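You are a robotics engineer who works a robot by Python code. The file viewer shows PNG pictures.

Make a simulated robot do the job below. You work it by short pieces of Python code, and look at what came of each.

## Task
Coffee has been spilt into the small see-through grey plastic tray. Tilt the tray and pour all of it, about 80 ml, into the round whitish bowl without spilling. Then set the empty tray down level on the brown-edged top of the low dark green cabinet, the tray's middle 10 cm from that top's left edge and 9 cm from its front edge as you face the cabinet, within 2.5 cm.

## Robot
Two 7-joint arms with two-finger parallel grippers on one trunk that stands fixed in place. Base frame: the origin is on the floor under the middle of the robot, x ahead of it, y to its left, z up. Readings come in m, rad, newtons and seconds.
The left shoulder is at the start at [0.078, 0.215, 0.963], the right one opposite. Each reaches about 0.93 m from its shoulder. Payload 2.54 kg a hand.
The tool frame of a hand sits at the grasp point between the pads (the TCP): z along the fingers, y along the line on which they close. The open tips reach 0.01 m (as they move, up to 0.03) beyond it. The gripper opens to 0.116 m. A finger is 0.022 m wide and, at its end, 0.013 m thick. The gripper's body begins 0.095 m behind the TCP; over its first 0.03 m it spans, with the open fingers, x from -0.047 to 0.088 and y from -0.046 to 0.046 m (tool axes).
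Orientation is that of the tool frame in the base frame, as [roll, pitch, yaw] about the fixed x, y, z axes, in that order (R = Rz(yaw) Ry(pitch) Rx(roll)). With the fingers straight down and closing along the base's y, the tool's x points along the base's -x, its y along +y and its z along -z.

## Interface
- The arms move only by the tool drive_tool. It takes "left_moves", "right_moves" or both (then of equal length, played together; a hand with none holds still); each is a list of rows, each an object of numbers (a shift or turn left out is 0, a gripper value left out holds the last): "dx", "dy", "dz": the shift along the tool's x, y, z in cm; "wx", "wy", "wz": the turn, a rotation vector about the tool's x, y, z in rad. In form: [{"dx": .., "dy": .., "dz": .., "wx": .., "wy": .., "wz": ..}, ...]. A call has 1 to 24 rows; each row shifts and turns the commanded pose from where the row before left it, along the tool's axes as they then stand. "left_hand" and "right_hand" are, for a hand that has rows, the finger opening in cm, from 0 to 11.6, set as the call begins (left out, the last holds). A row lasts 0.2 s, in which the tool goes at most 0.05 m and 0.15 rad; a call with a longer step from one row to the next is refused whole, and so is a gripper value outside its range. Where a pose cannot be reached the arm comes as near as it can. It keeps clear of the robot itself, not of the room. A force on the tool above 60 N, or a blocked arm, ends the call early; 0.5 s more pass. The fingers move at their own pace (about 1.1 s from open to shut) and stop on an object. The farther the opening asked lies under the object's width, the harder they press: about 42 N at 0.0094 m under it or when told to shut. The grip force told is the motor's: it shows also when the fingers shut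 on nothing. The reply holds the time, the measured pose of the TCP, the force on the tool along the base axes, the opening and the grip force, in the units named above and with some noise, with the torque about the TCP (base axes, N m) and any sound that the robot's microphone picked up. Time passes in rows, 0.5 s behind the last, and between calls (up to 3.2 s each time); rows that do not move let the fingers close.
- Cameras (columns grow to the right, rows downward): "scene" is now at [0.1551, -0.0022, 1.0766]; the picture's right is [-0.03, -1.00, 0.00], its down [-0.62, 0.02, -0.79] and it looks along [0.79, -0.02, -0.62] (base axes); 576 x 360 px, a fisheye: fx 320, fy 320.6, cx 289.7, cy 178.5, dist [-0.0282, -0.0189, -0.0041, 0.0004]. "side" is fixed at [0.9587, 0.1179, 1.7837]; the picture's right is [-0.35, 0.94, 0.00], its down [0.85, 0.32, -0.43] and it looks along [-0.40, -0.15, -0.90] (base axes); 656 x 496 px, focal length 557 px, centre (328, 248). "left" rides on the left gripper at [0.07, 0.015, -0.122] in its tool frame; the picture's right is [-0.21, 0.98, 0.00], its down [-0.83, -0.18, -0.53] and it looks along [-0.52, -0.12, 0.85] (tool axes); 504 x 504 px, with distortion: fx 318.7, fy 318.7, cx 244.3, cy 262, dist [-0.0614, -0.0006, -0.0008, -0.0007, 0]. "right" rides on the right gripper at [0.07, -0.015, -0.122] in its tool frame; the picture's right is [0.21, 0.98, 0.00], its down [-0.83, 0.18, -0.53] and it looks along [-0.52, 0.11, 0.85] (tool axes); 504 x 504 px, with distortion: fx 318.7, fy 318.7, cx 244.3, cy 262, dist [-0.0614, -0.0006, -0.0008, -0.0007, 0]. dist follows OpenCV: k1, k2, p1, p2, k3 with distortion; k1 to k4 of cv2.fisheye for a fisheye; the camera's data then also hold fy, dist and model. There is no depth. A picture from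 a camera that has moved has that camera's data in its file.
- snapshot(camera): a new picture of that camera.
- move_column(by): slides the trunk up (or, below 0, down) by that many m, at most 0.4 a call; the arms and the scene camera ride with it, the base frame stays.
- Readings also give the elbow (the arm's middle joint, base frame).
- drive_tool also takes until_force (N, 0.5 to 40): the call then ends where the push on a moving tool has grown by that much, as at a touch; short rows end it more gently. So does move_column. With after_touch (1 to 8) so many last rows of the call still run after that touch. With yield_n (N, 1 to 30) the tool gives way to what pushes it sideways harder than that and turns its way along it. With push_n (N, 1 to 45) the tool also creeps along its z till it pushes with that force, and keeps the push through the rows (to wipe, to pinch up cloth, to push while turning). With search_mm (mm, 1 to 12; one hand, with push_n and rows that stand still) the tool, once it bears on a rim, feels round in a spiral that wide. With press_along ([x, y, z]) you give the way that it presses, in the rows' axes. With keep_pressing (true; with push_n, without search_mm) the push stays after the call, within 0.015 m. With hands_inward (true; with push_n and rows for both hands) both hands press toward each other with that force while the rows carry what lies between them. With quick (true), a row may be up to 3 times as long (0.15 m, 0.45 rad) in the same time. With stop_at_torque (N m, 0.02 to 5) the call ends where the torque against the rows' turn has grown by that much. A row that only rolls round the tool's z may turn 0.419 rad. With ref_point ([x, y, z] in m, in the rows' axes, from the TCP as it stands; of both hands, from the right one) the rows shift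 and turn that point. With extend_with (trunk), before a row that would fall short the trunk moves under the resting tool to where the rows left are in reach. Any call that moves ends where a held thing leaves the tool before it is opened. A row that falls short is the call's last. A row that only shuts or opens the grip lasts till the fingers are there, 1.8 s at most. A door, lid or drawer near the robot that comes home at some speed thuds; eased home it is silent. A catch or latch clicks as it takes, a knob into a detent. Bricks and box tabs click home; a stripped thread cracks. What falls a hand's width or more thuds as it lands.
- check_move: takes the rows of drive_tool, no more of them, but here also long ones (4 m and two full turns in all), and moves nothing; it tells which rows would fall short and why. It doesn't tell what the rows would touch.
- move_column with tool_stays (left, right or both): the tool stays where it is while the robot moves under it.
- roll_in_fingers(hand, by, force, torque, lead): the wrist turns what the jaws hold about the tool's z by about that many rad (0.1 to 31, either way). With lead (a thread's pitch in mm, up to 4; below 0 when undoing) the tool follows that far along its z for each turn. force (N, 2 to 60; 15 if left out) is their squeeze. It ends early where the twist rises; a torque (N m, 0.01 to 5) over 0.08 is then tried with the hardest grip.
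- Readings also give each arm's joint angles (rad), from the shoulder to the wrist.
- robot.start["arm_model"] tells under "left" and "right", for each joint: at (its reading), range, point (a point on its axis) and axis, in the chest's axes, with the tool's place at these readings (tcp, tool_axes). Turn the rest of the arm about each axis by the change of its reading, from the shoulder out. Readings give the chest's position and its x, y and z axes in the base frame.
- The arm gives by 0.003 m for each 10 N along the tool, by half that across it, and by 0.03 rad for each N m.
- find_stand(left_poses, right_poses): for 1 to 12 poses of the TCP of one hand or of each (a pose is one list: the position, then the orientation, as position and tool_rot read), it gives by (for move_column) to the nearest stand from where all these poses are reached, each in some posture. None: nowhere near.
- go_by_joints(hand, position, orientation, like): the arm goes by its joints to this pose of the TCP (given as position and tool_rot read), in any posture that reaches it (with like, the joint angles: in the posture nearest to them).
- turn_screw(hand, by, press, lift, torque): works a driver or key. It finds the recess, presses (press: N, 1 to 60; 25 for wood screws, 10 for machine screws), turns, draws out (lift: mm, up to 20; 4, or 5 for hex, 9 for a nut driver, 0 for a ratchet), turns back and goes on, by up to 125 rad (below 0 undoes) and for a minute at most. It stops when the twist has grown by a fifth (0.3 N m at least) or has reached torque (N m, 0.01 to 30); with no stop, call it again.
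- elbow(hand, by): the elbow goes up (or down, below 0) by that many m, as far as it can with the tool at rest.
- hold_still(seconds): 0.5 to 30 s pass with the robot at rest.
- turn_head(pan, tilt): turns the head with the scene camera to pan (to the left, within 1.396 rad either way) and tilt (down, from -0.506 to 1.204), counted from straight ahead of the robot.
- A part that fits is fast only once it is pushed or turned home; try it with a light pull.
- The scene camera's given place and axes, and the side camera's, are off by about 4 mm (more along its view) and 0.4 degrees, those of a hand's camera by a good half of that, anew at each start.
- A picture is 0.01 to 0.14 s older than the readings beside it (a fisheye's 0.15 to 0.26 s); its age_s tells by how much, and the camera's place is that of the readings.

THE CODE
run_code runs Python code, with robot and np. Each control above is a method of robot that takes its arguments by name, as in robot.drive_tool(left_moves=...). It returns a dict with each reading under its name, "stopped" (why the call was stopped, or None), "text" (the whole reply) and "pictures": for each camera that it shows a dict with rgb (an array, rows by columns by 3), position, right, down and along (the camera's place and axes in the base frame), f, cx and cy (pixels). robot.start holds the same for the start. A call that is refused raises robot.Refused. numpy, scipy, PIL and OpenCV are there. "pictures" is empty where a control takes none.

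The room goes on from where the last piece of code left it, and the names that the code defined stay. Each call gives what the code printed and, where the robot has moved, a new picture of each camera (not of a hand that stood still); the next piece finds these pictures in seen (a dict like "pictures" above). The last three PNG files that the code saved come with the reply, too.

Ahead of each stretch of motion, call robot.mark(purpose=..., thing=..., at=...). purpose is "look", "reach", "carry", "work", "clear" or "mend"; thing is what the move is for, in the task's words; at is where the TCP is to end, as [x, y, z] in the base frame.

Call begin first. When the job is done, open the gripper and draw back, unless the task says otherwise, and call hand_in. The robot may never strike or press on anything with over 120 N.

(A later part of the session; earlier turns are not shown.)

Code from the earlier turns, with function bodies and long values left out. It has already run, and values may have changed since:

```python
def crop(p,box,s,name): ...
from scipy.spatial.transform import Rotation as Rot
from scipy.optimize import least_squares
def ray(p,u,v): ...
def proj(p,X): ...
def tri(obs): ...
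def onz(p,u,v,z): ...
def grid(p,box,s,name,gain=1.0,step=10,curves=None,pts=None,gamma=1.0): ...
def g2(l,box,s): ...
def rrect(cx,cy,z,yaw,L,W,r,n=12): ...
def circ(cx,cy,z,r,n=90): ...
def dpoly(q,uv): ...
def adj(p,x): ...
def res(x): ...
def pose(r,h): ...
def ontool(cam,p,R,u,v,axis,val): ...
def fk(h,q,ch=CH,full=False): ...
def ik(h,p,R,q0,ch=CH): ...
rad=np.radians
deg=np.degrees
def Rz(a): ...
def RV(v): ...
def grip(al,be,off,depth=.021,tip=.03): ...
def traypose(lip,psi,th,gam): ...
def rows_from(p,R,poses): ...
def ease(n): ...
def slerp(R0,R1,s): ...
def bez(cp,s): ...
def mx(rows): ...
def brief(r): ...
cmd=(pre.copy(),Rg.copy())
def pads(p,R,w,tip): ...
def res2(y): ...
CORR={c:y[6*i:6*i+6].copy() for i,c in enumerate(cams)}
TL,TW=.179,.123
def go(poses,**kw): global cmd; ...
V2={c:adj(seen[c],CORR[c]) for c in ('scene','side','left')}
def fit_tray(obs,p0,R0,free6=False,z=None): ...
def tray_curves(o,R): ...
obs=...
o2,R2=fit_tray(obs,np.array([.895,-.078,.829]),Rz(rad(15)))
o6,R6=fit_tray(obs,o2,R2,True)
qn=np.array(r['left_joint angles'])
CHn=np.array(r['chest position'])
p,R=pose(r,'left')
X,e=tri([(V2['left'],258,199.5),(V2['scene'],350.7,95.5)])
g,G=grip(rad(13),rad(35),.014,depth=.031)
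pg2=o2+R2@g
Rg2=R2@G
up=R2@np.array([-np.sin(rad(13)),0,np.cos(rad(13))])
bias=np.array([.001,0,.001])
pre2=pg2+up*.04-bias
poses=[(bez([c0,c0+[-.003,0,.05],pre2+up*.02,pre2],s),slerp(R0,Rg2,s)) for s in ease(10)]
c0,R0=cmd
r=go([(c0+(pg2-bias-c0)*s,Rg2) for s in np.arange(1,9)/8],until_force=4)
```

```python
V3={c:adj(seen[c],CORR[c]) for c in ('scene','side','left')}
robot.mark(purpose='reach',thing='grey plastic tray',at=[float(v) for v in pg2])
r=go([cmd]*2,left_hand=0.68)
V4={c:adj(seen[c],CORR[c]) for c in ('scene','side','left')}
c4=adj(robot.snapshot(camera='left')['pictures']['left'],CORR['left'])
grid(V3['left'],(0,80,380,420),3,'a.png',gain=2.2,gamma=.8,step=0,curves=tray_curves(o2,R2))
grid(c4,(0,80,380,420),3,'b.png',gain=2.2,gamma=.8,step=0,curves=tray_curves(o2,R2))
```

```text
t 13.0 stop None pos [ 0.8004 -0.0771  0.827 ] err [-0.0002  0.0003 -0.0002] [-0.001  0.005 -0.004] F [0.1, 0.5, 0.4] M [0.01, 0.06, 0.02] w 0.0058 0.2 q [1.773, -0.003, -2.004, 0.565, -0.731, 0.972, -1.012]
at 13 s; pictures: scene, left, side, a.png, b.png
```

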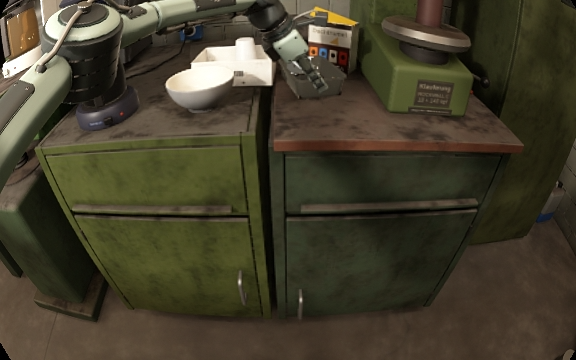

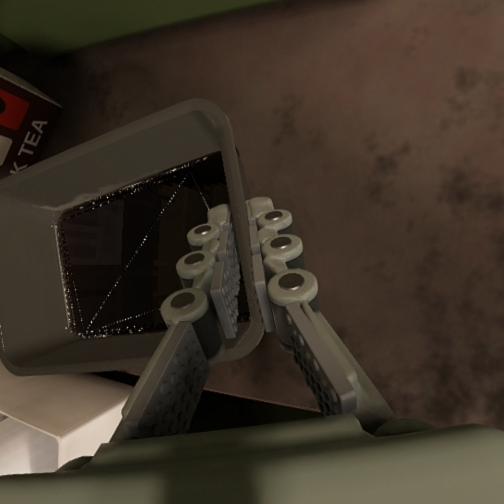

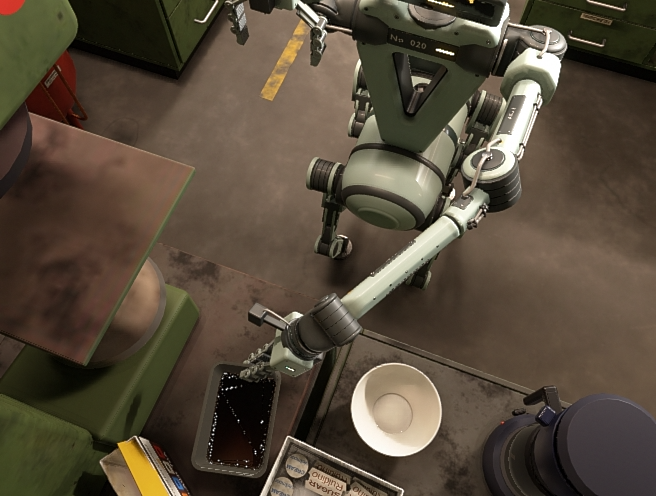

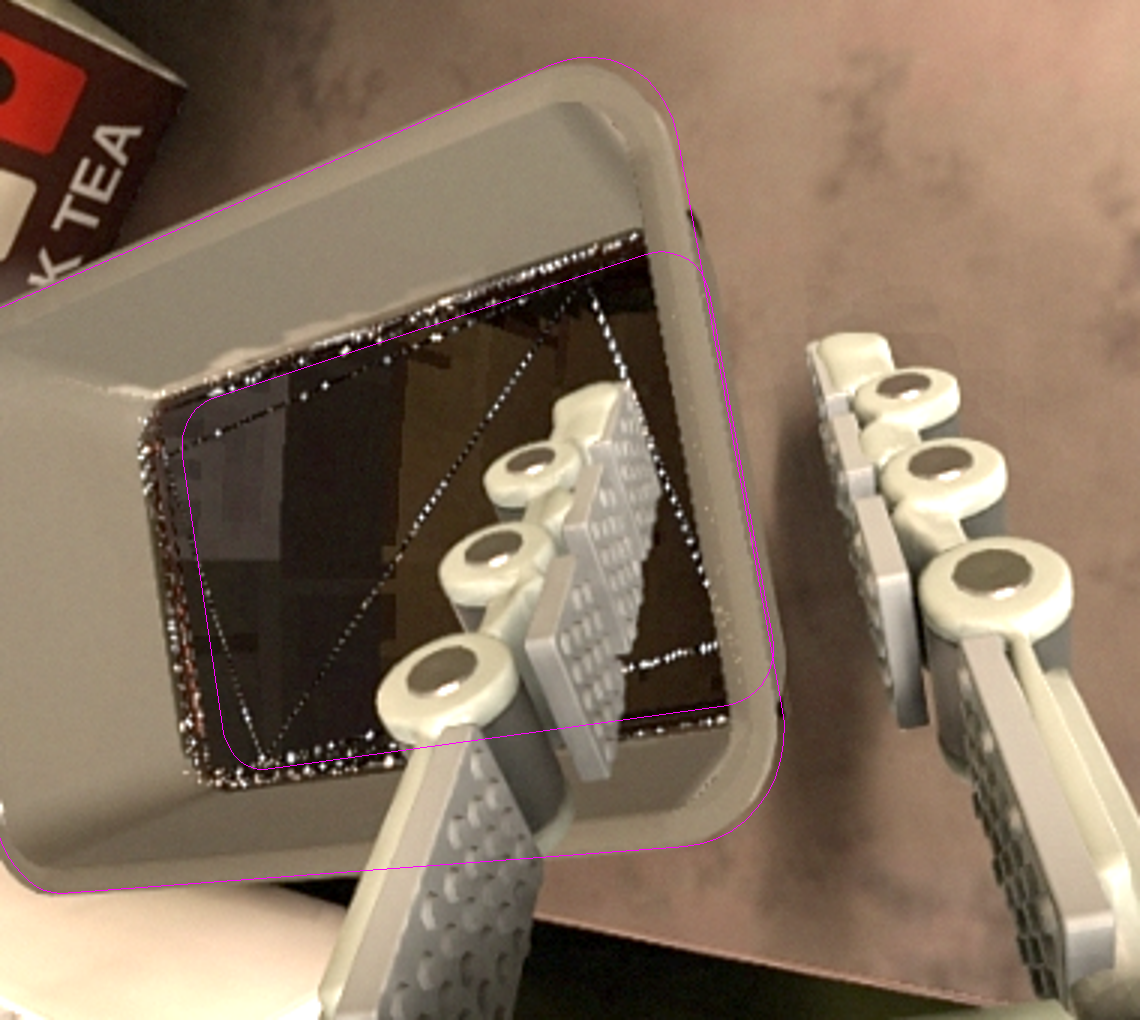

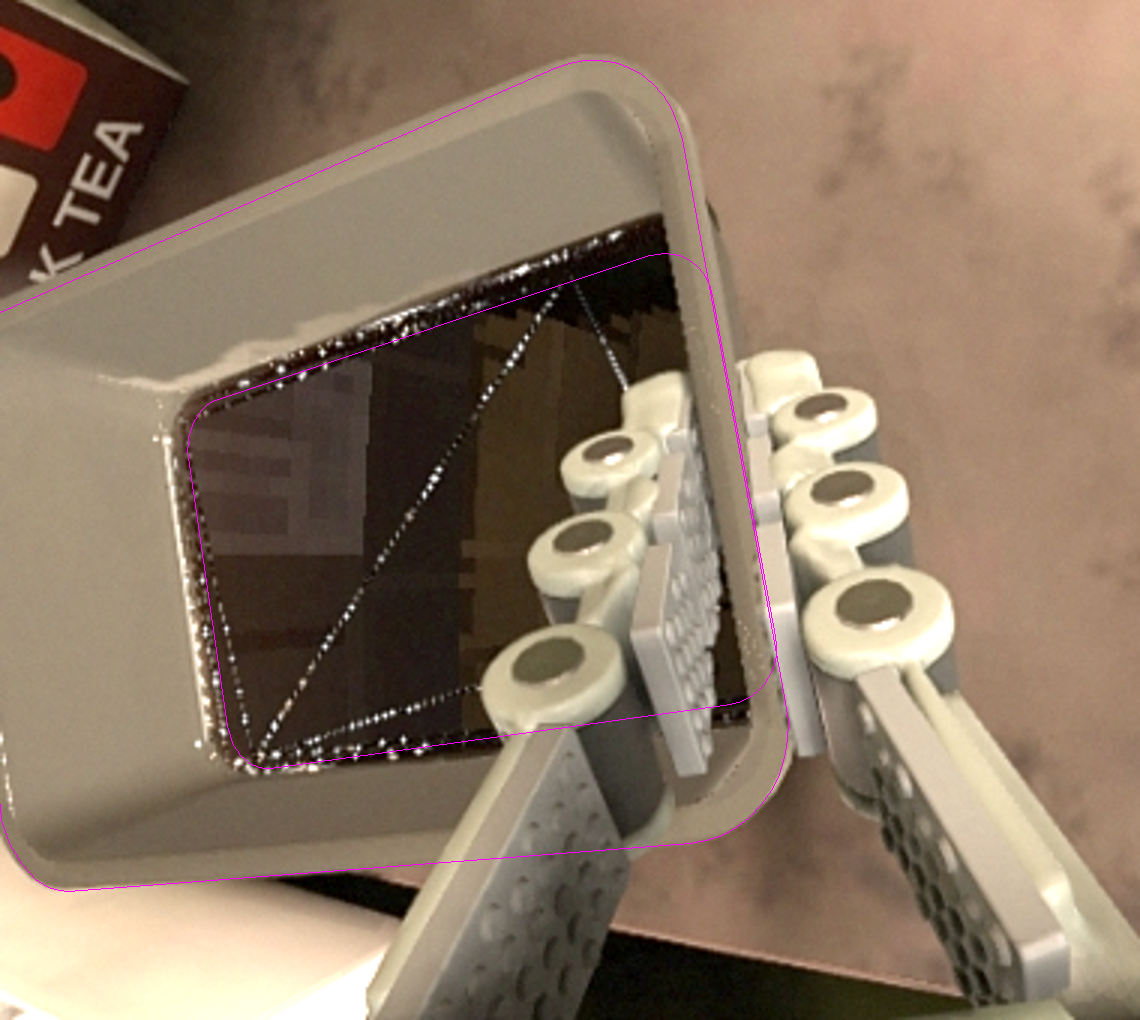

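```python
def snap(c):
    s=robot.snapshot(camera=c); return adj(s['pictures'][c],CORR[c]),s
c5,s=snap('left'); print(s['text'])
s5,_=snap('side'); h5,_=snap('scene')
grid(c5,(0,80,380,420),4,'a.png',gain=2.2,gamma=.8,step=0,curves=tray_curves(o2,R2))
grid(s5,(170,330,320,496),7,'b.png',gain=1.8,gamma=.8,step=0,curves=tray_curves(o2,R2)[:1])
grid(h5,(260,30,370,115),11,'c.png',gain=1.8,gamma=.8,step=0,curves=tray_curves(o2,R2))
```

```text
taken
at 13 s; pictures: a.png, b.png, c.png
```

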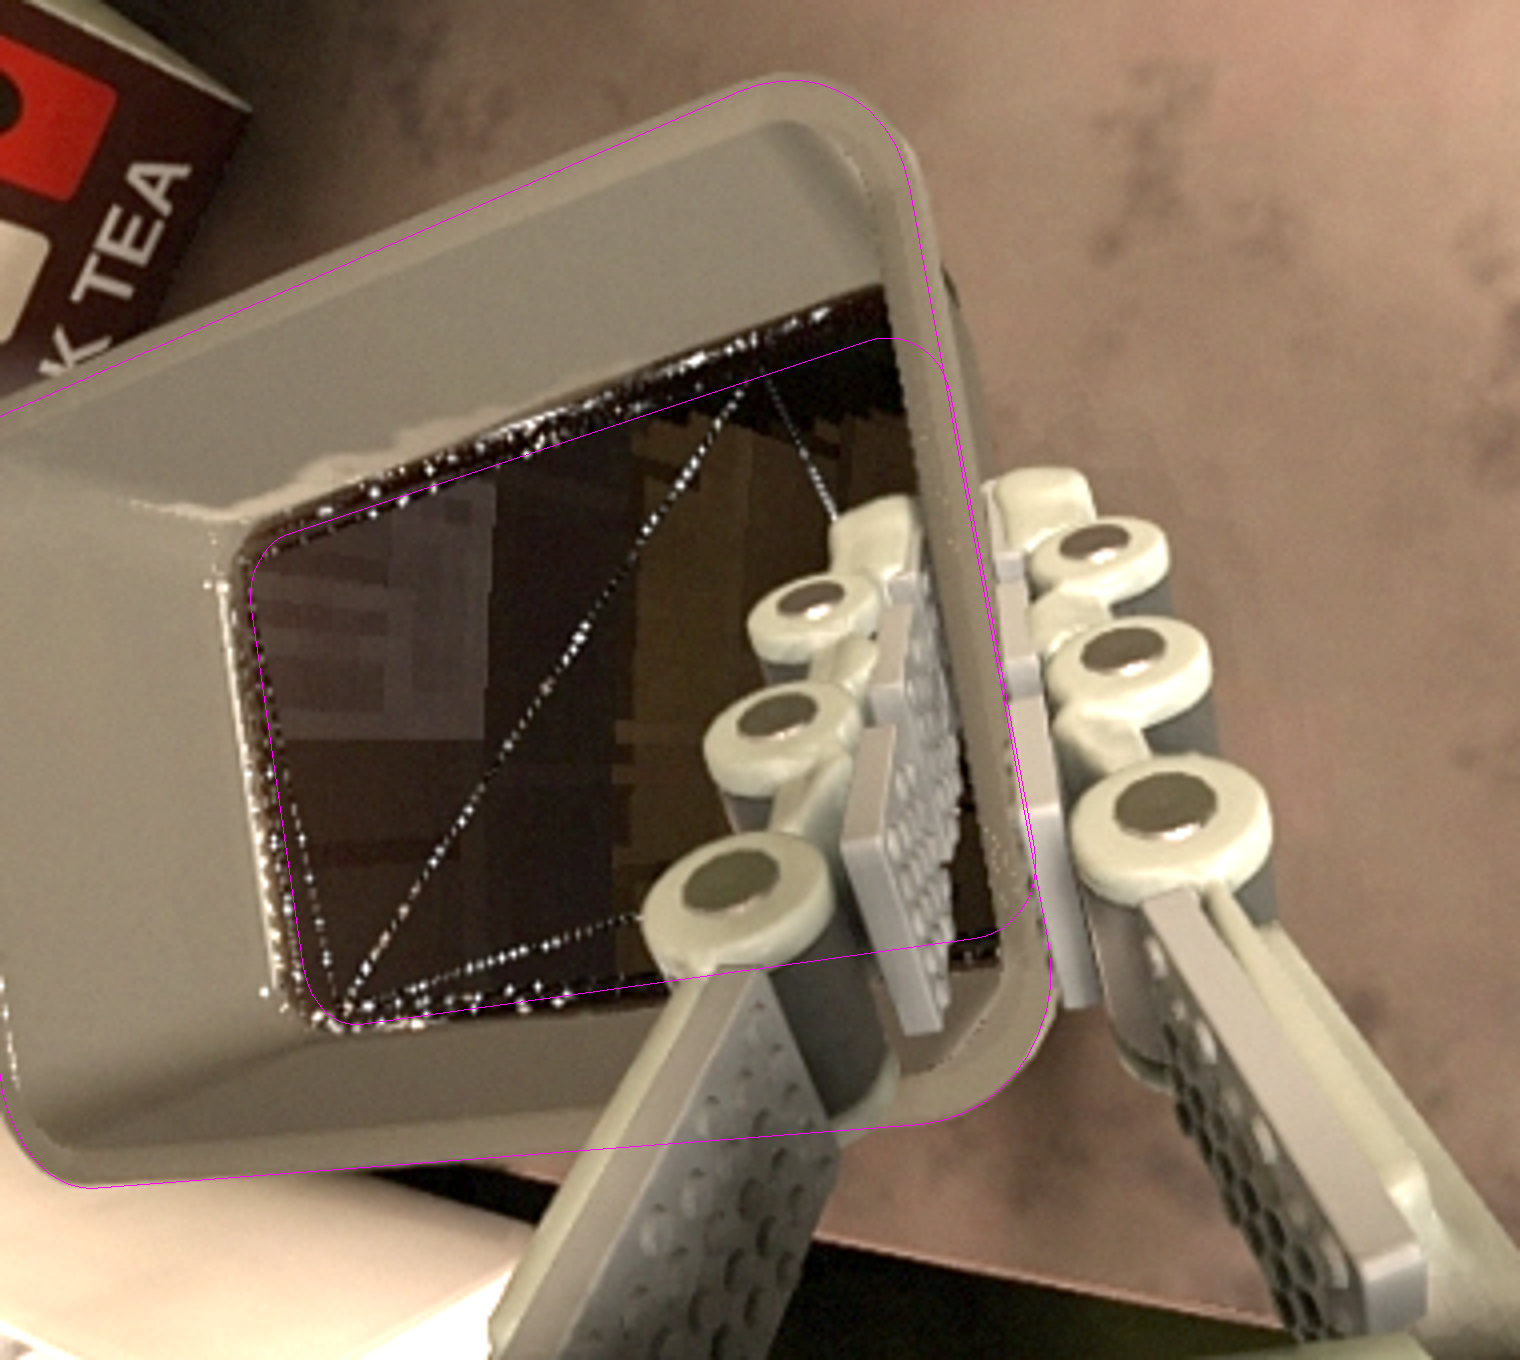

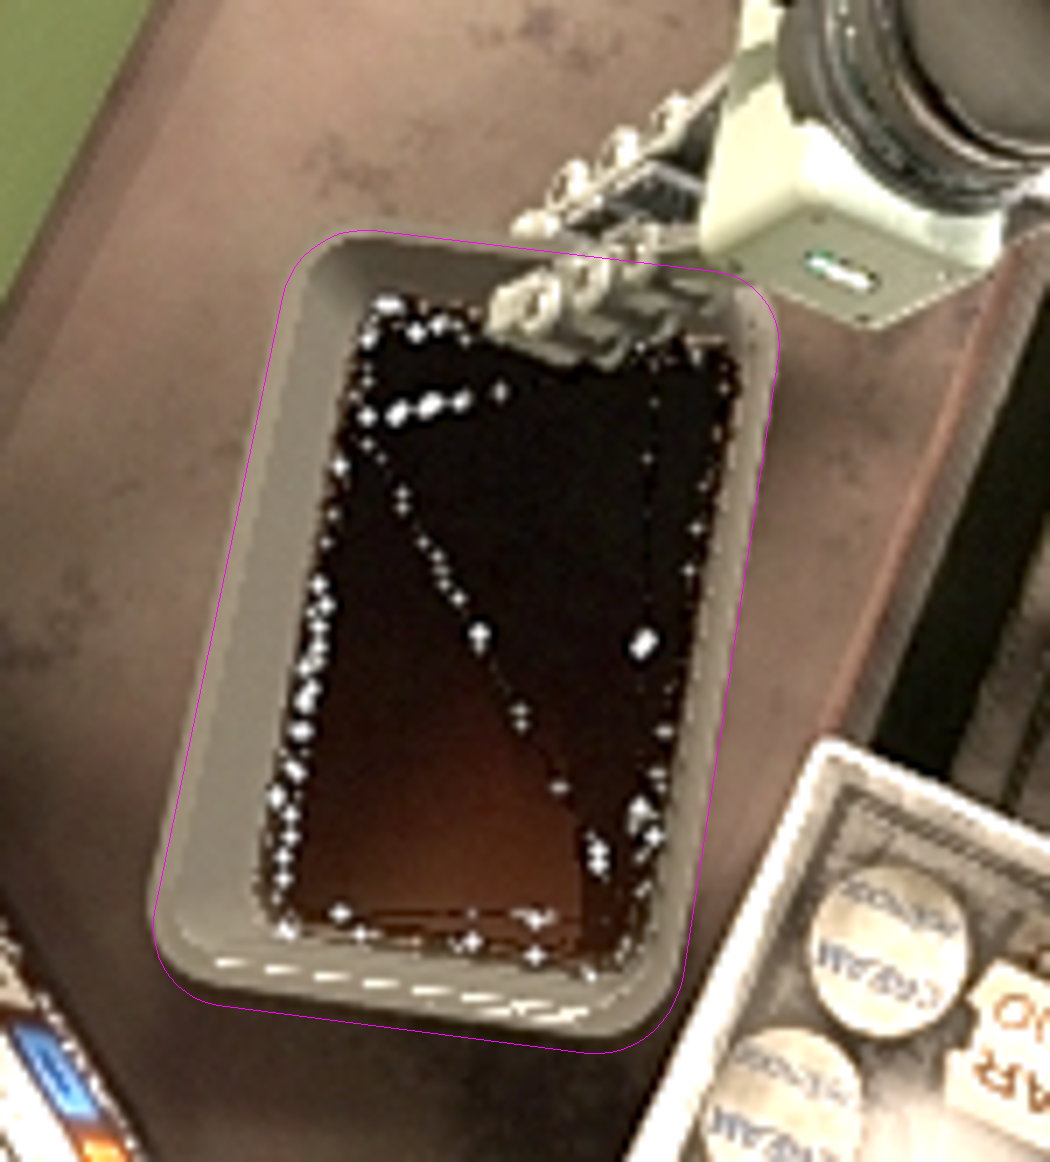

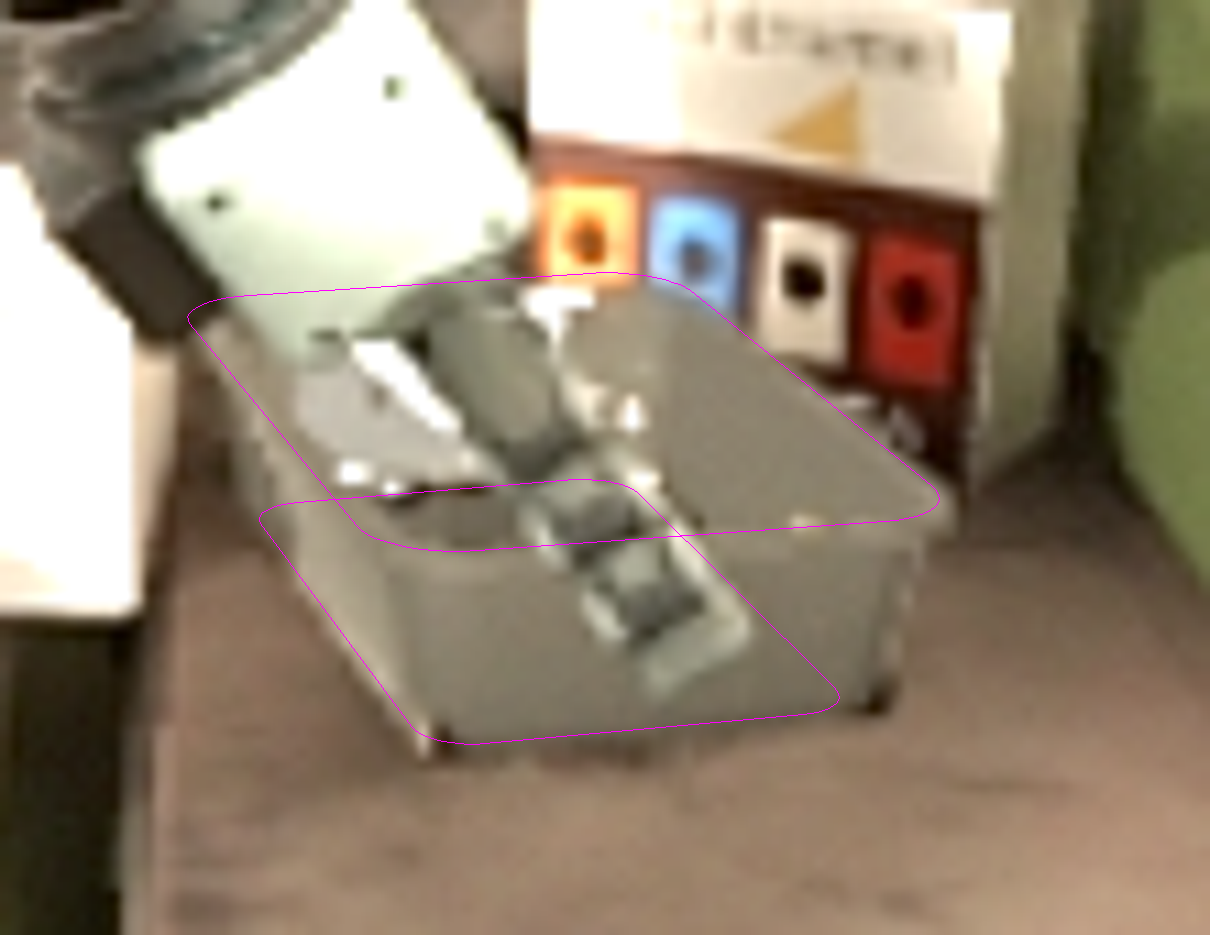

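```python
r=go([cmd]*2,left_hand=0.36)
r=robot.hold_still(seconds=0.5); print(r['left_gripper_width'],r['left_finger_force'],r['left_mean force'])
c6,_=snap('left')
grid(c6,(130,150,350,370),6,'a.png',gain=2.2,gamma=.8,step=0)
```

```text
t 14.2 stop None pos [ 0.8003 -0.077   0.8266] err [-0.0003  0.0004 -0.0006] [-0.002  0.007 -0.004] F [0.3, 0.5, -0.1] M [-0.05, 0.12, -0.01] w 0.0033 5.1 q [1.773, -0.005, -2.004, 0.564, -0.731, 0.974, -1.012]
0.0033 4.9 [-0.13, 0.31, 0.44]
at 15 s; pictures: scene, side, a.png
```

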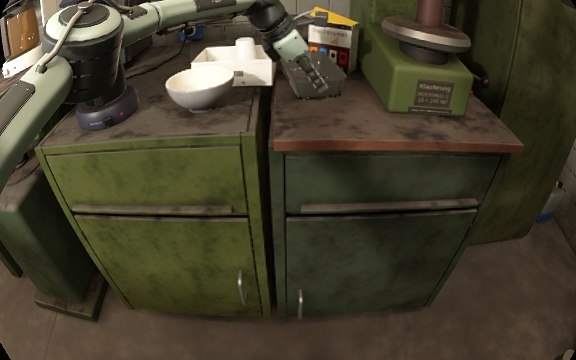

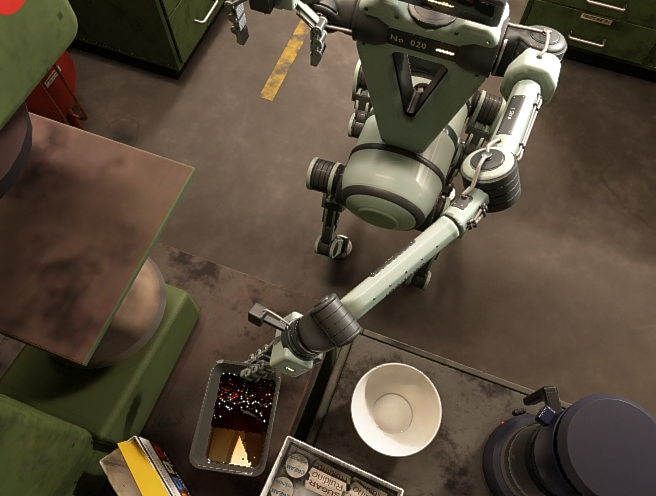

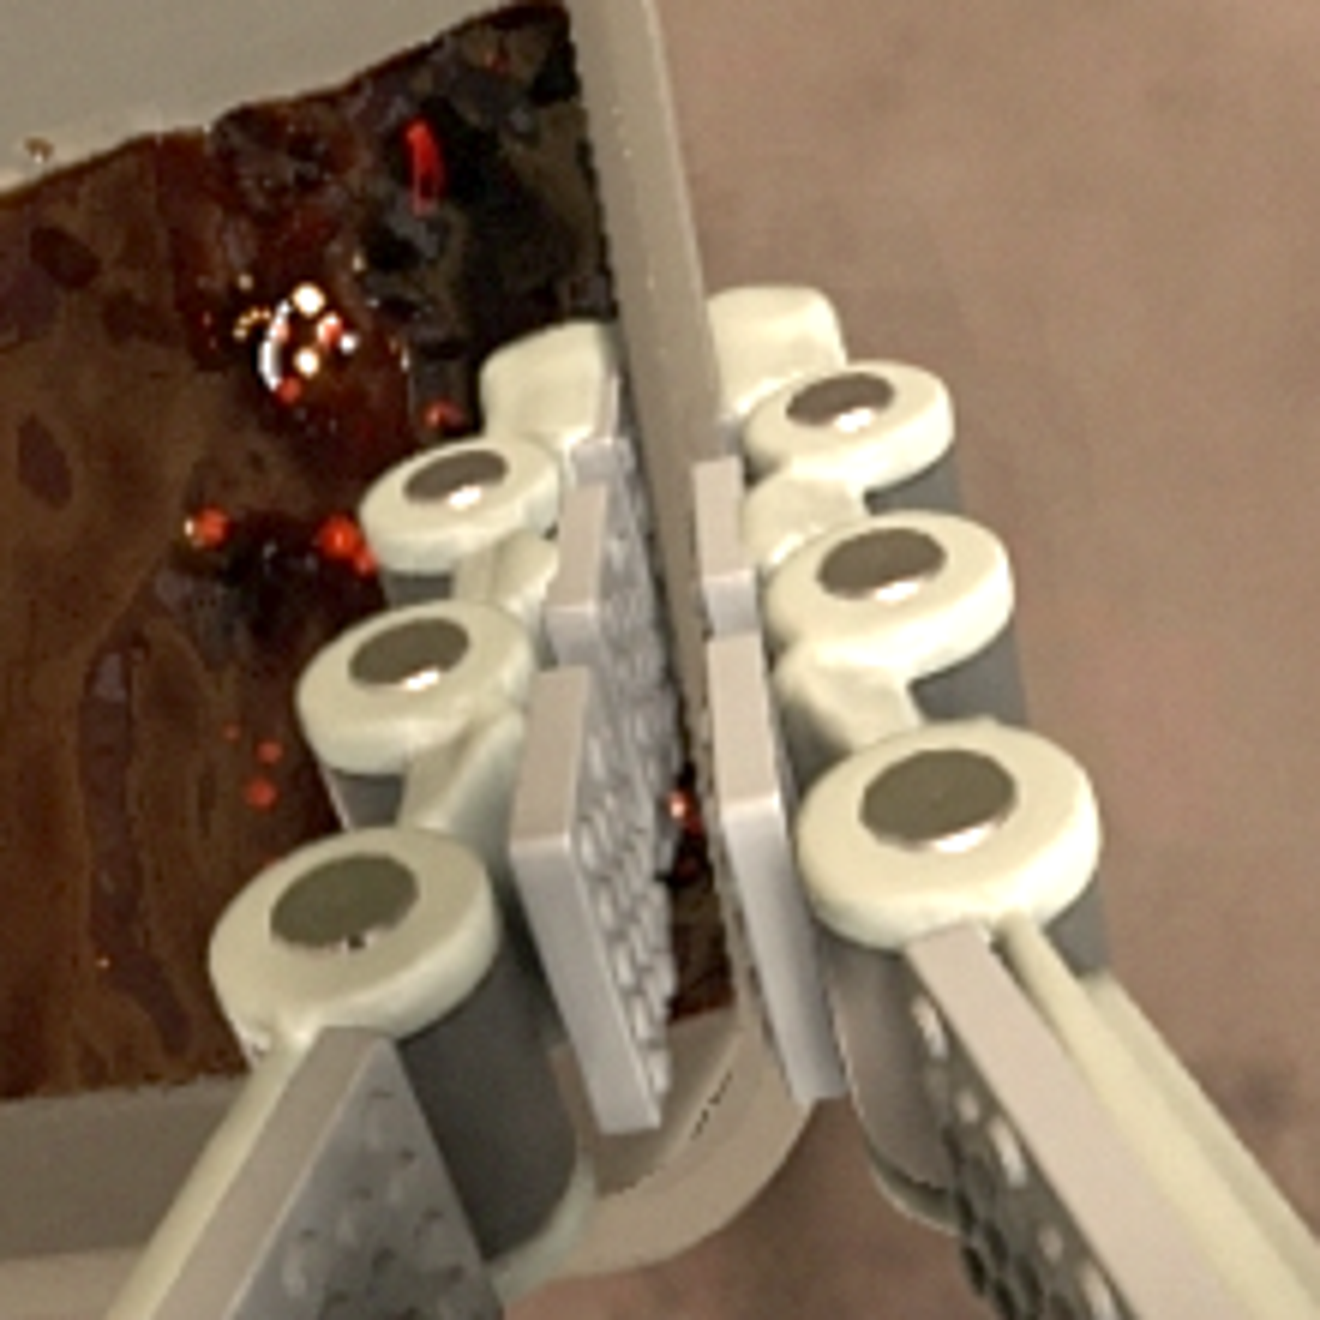

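```python
c6,_=snap('left'); s6,_=snap('side'); h6,_=snap('scene')
grid(c6,(0,60,380,420),4,'a.png',gain=2.2,gamma=.8,step=0,curves=tray_curves(o2,R2))
grid(s6,(170,330,320,496),7,'b.png',gain=1.8,gamma=.8,step=0,curves=tray_curves(o2,R2)[:1])
grid(h6,(260,30,370,115),11,'c.png',gain=1.8,gamma=.8,step=0,curves=tray_curves(o2,R2))
```

```text
at 18 s; pictures: a.png, b.png, c.png
```

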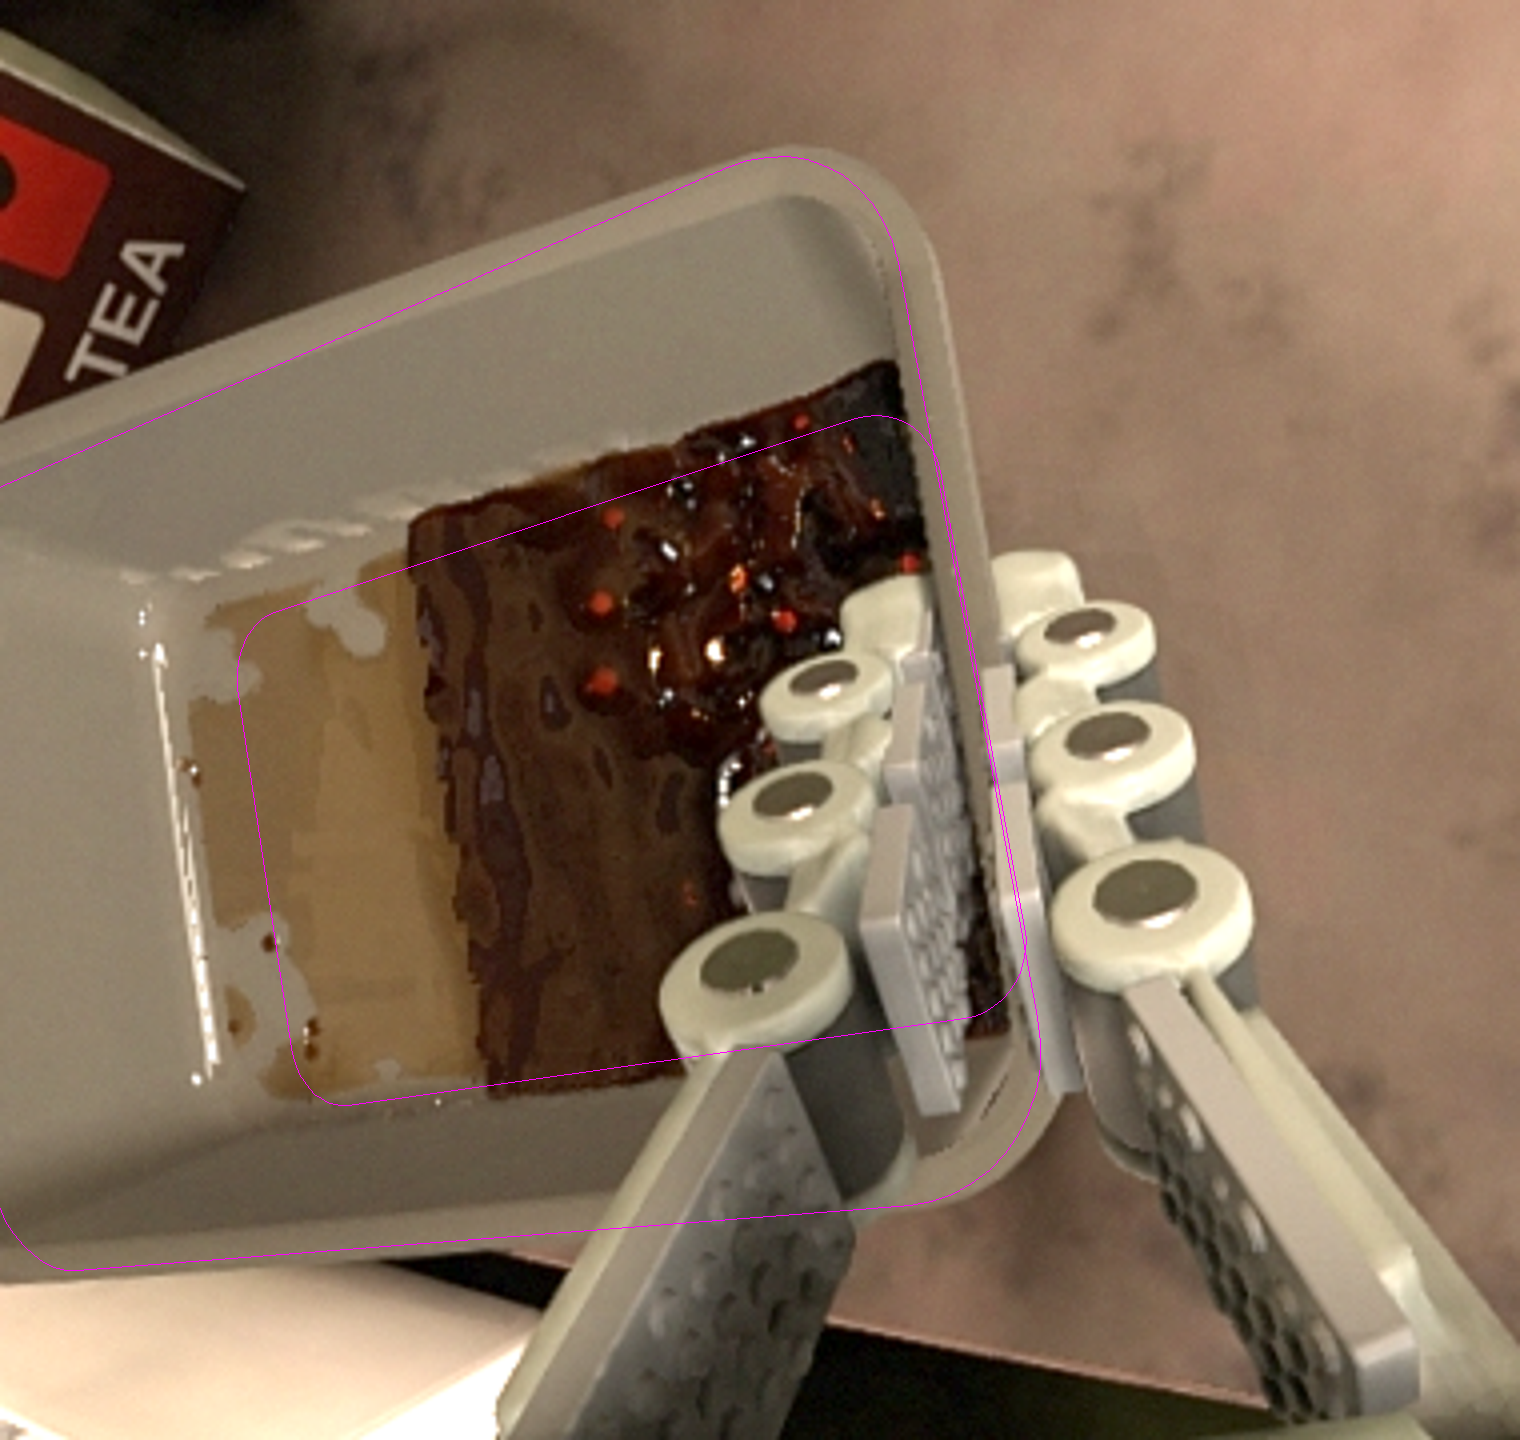

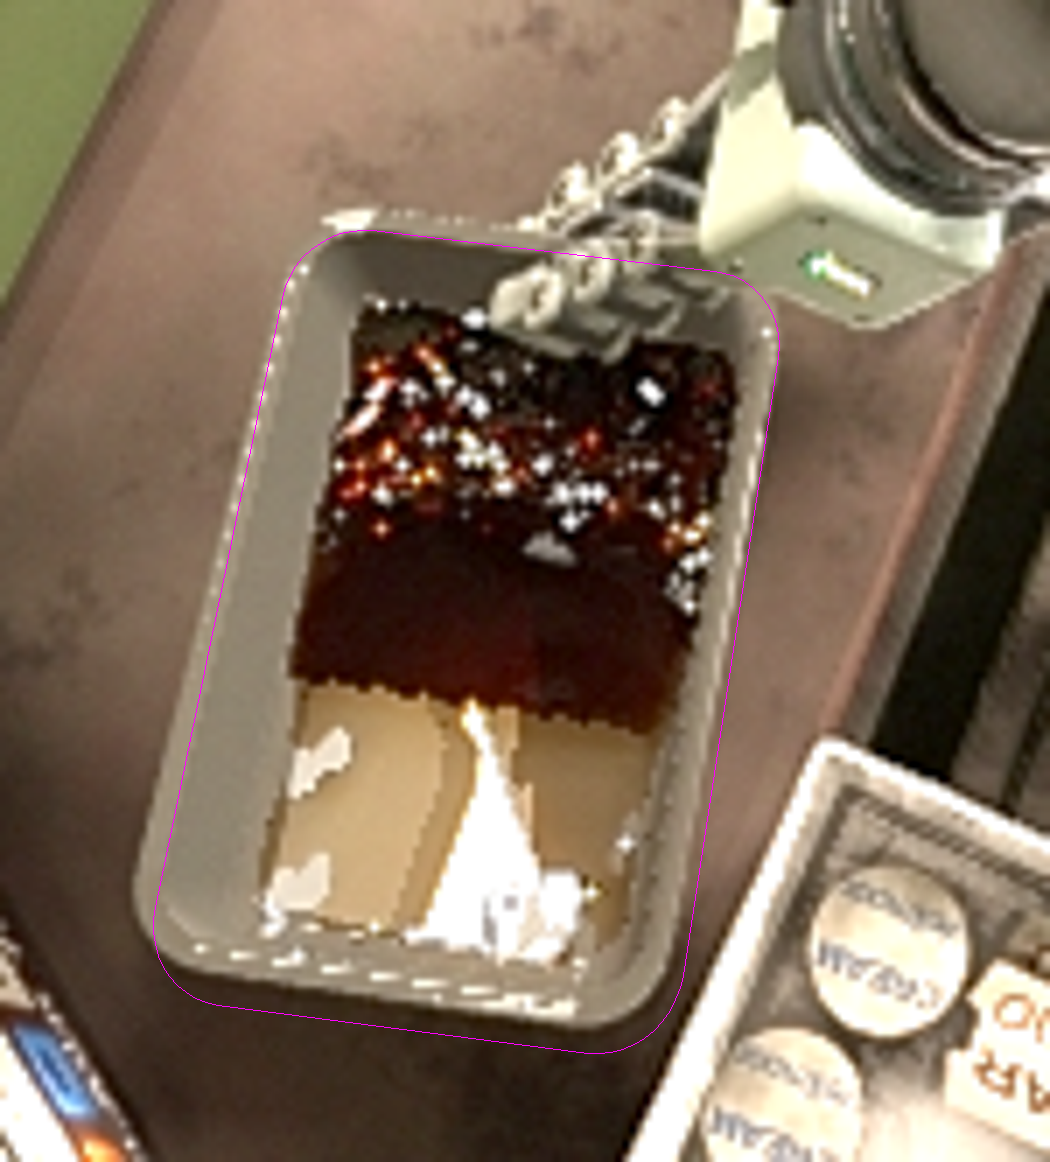

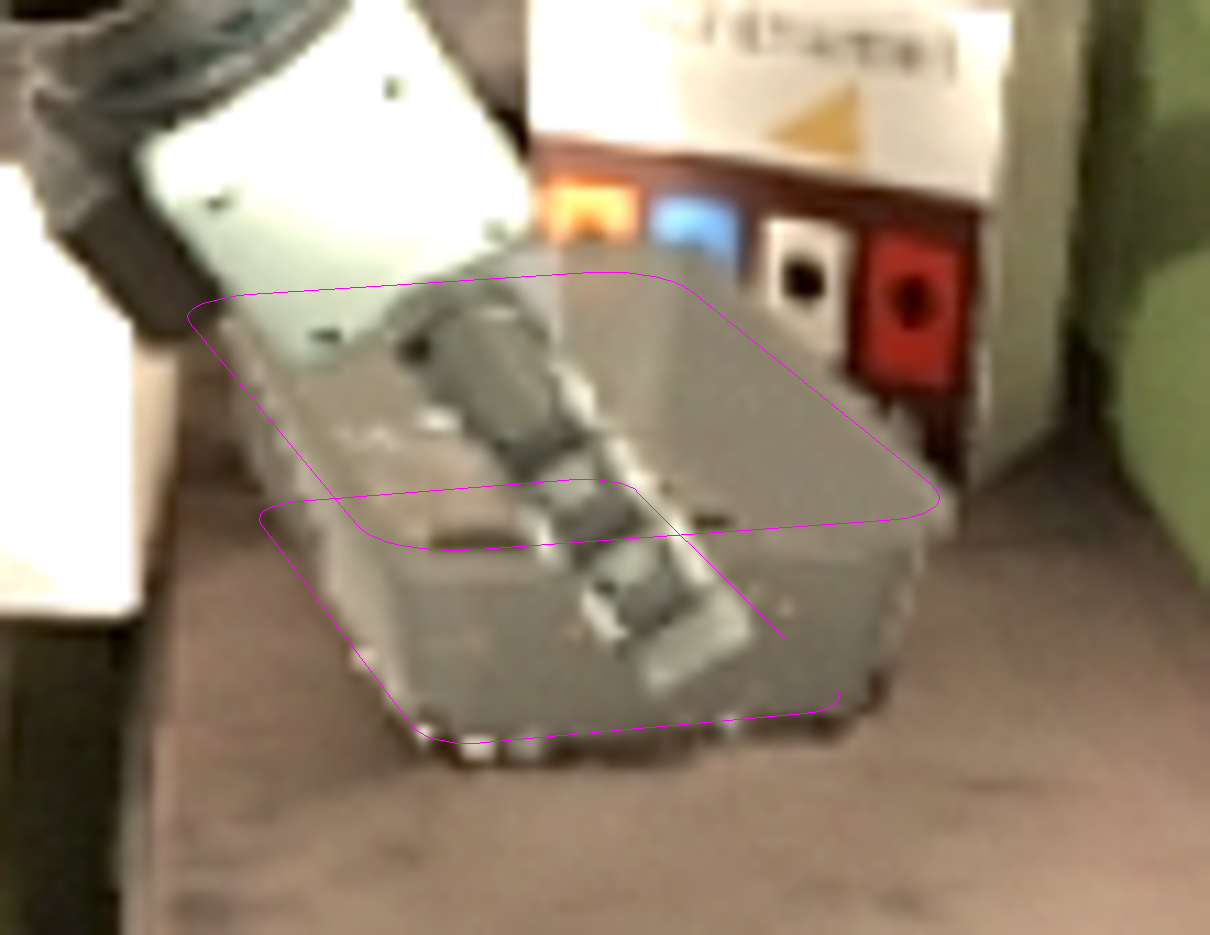

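```python
obs=[(s6,g2([(380,208),(500,221),(310,240),(280,300),(205,600),(135,865),(140,925),(190,972),(400,1003),(590,1030),(650,1005),(685,940),(740,600),(778,340)],(170,330),7)),
 (c6,g2([(0,420),(350,287),(700,162),(790,146),(870,168),(935,260),(965,410),(990,550),(1045,1130),(1000,1190),(930,1212),(700,1225),(350,1262),(0,1284)],(0,60),4)),
 (h6,g2([(560,243),(660,243),(715,270),(850,400),(955,515)],(260,30),11))]
o3,R3=fit_tray(obs,o2,R2,True); print(o3,Rot.from_matrix(R3).as_euler('xyz',degrees=True))
print('lowest',tray_curves(o3,R3)[1][:,2].min())
r=robot.hold_still(seconds=2); print(r['text'])
p,R=pose(r,'left'); g3=R3.T@(p-o3); G3=R3.T@R; print(g3,G3)
grid(c6,(0,60,380,420),3,'a.png',gain=2.2,gamma=.8,step=0,curves=tray_curves(o3,R3))
grid(h6,(260,30,370,115),10,'c.png',gain=1.8,gamma=.8,step=0,curves=tray_curves(o3,R3))
```

```text
rms 1.02
[ 0.8837 -0.0715  0.8364] [-0.7872 -4.7535 12.8449]
lowest 0.7809501124905104
time_s: 23.4
left_position: [0.8003, -0.0771, 0.8266]
left_tool_rot: [-2.876, -0.594, -1.484]
left_wrist_force: [-0.2, 0.0, -0.3]
left_mean force: [0.1, -0.14, 0.03]
left_wrist_torque: [-0.04, 0.09, 0.03]
left_gripper_width: 0.0033
left_finger_force: 4.7
left_joint angles: [1.773, -0.005, -2.004, 0.562, -0.73, 0.976, -1.012]
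left_elbow: [0.4217, 0.1945, 1.0245]
right_position: [0.3592, -0.193, 1.11]
right_tool_rot: [-3.141, 0.002, 3.139]
right_wrist_force: [-0.3, 0.6, 0.3]
right_mean force: [0.24, -0.06, -0.1]
right_wrist_torque: [-0.04, 0.02, 0.01]
right_gripper_width: 0.1162
right_finger_force: 0.1
right_joint angles: [-0.195, 2.435, 0.976, 1.733, -0.572, 1.866, -2.276]
right_elbow: [0.1455, -0.4269, 1.2331]
trunk travel left (down, up): [-0.2, 0.089]
chest position: [0.0481, -0.0002, 0.9593]
chest axes: [[1.0, 0.0, -0.0001], [0.0, 1.0, 0.0], [0.0001, 0.0, 1.0]]
head pan, tilt: [-0.024, 0.667]
[-0.0831  0.0131 -0.0027] [[-0.0667 -0.9906  0.1191]
 [-0.8286 -0.0115 -0.5597]
 [ 0.5558 -0.1361 -0.8201]]
at 23 s; pictures: scene, side, a.png, c.png
```

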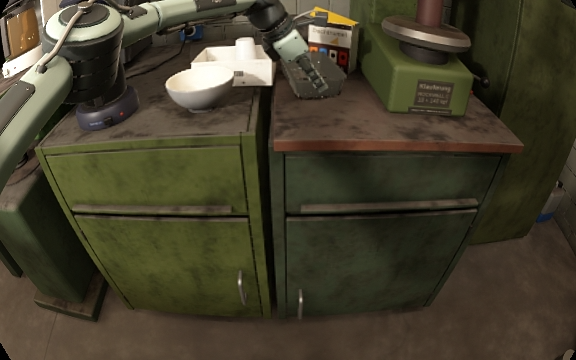

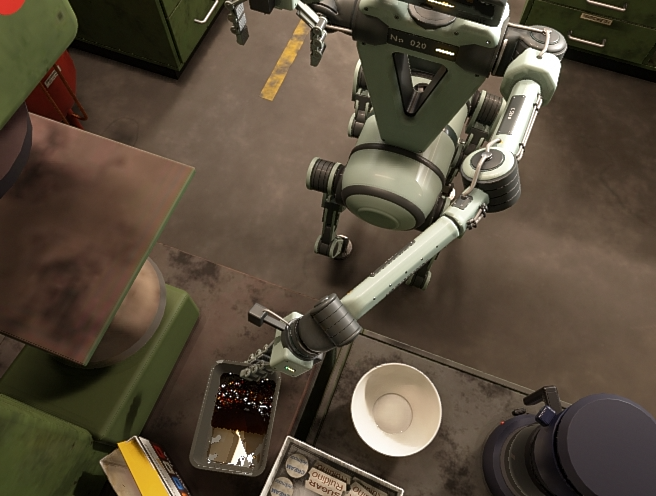

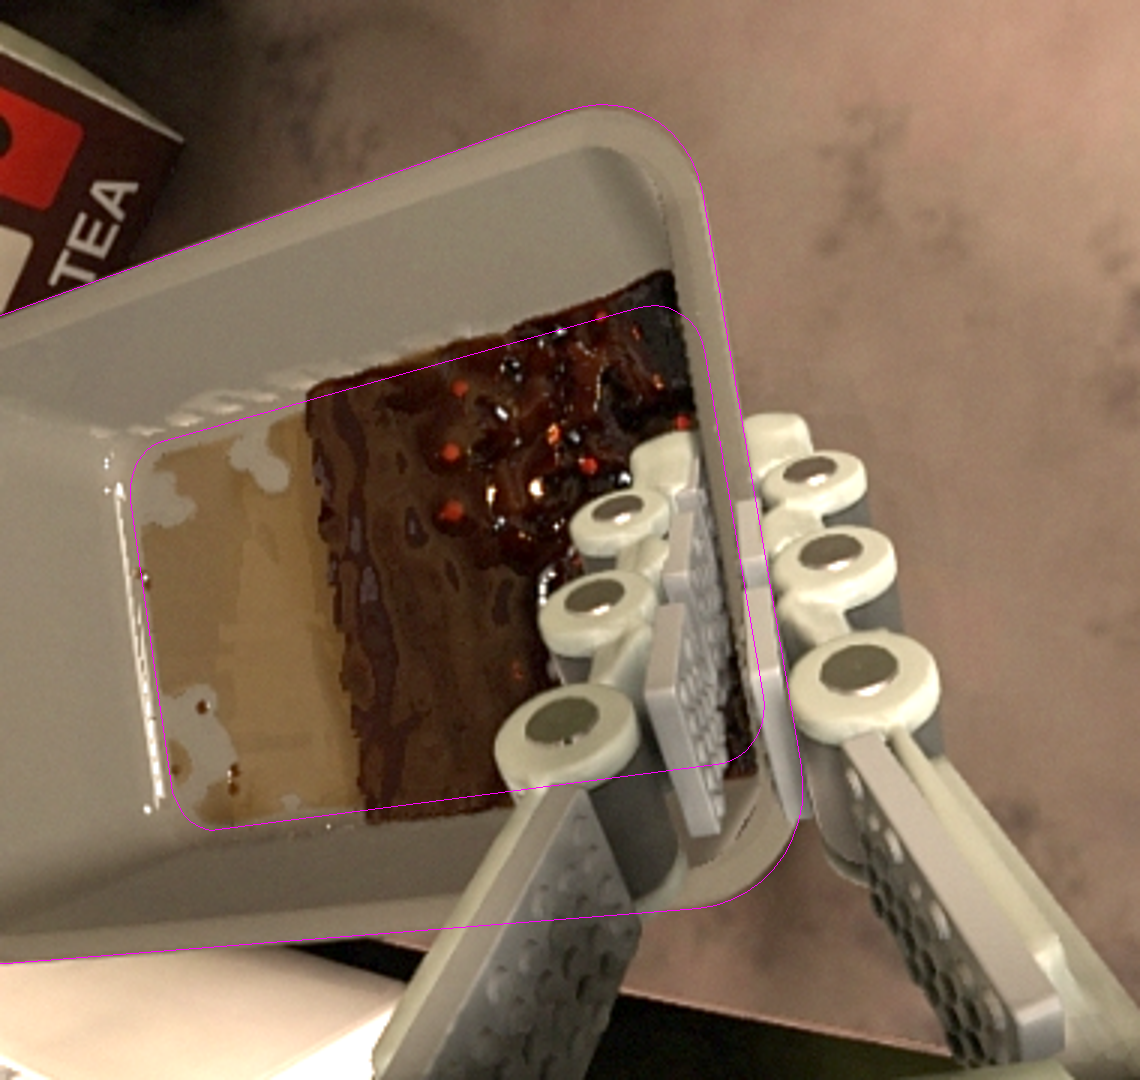

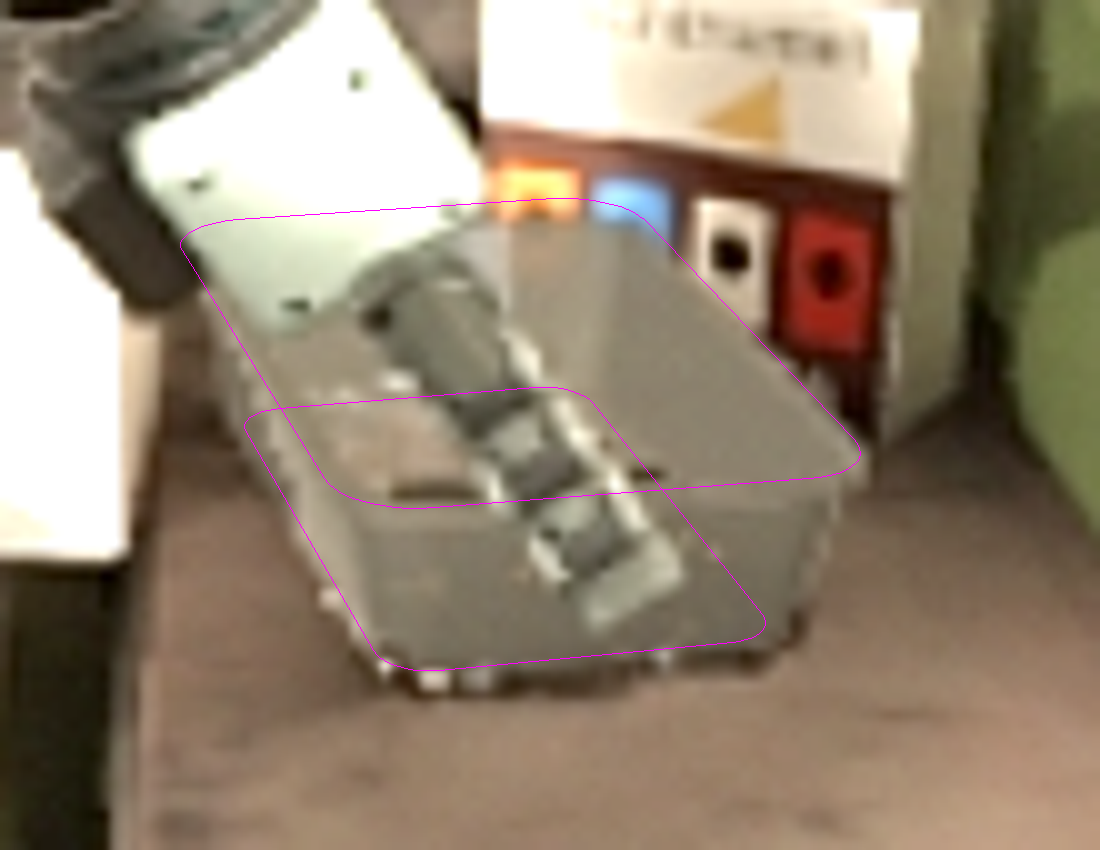

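```python
def tool_of(o,Rr): return o+Rr@g3,Rr@G3
def tray_of(p,R): Rr=R@G3.T; return p-Rr@g3,Rr
c0,R0=cmd
oa,Ra=tray_of(c0,R0)
Rb=Rot.from_euler('xyz',[0,-2,13],degrees=True).as_matrix()
pb=c0+np.array([-.008,-.004,.028]); Rtb=Rb@G3
robot.mark(purpose='carry',thing='grey plastic tray with coffee',at=[float(v) for v in pb])
r=go([(bez([c0,c0+[0,0,.015],pb],s),slerp(R0,Rtb,s*s)) for s in ease(9)])
c7,_=snap('left')
r7=robot.hold_still(seconds=1); print(r7['left_gripper_width'],r7['left_finger_force'],r7['left_mean force'])
c8,_=snap('left')
p,R=pose(r7,'left')
grid(c8,(0,60,380,420),3,'a.png',gain=2.2,gamma=.8,step=0,curves=tray_curves(*tray_of(p,R)))
```

```text
t 25.7 stop None pos [ 0.7929 -0.0829  0.854 ] err [ 0.0003 -0.0015 -0.0012] [-0.001  0.001 -0.   ] F [-0.9, -0.5, -1.8] M [0.01, 0.12, 0.0] w 0.0033 5.0 q [1.799, -0.045, -1.983, 0.483, -0.712, 1.087, -0.993]
0.0033 4.9 [-0.41, -0.21, -1.06]
at 27 s; pictures: scene, left, side, a.png
```

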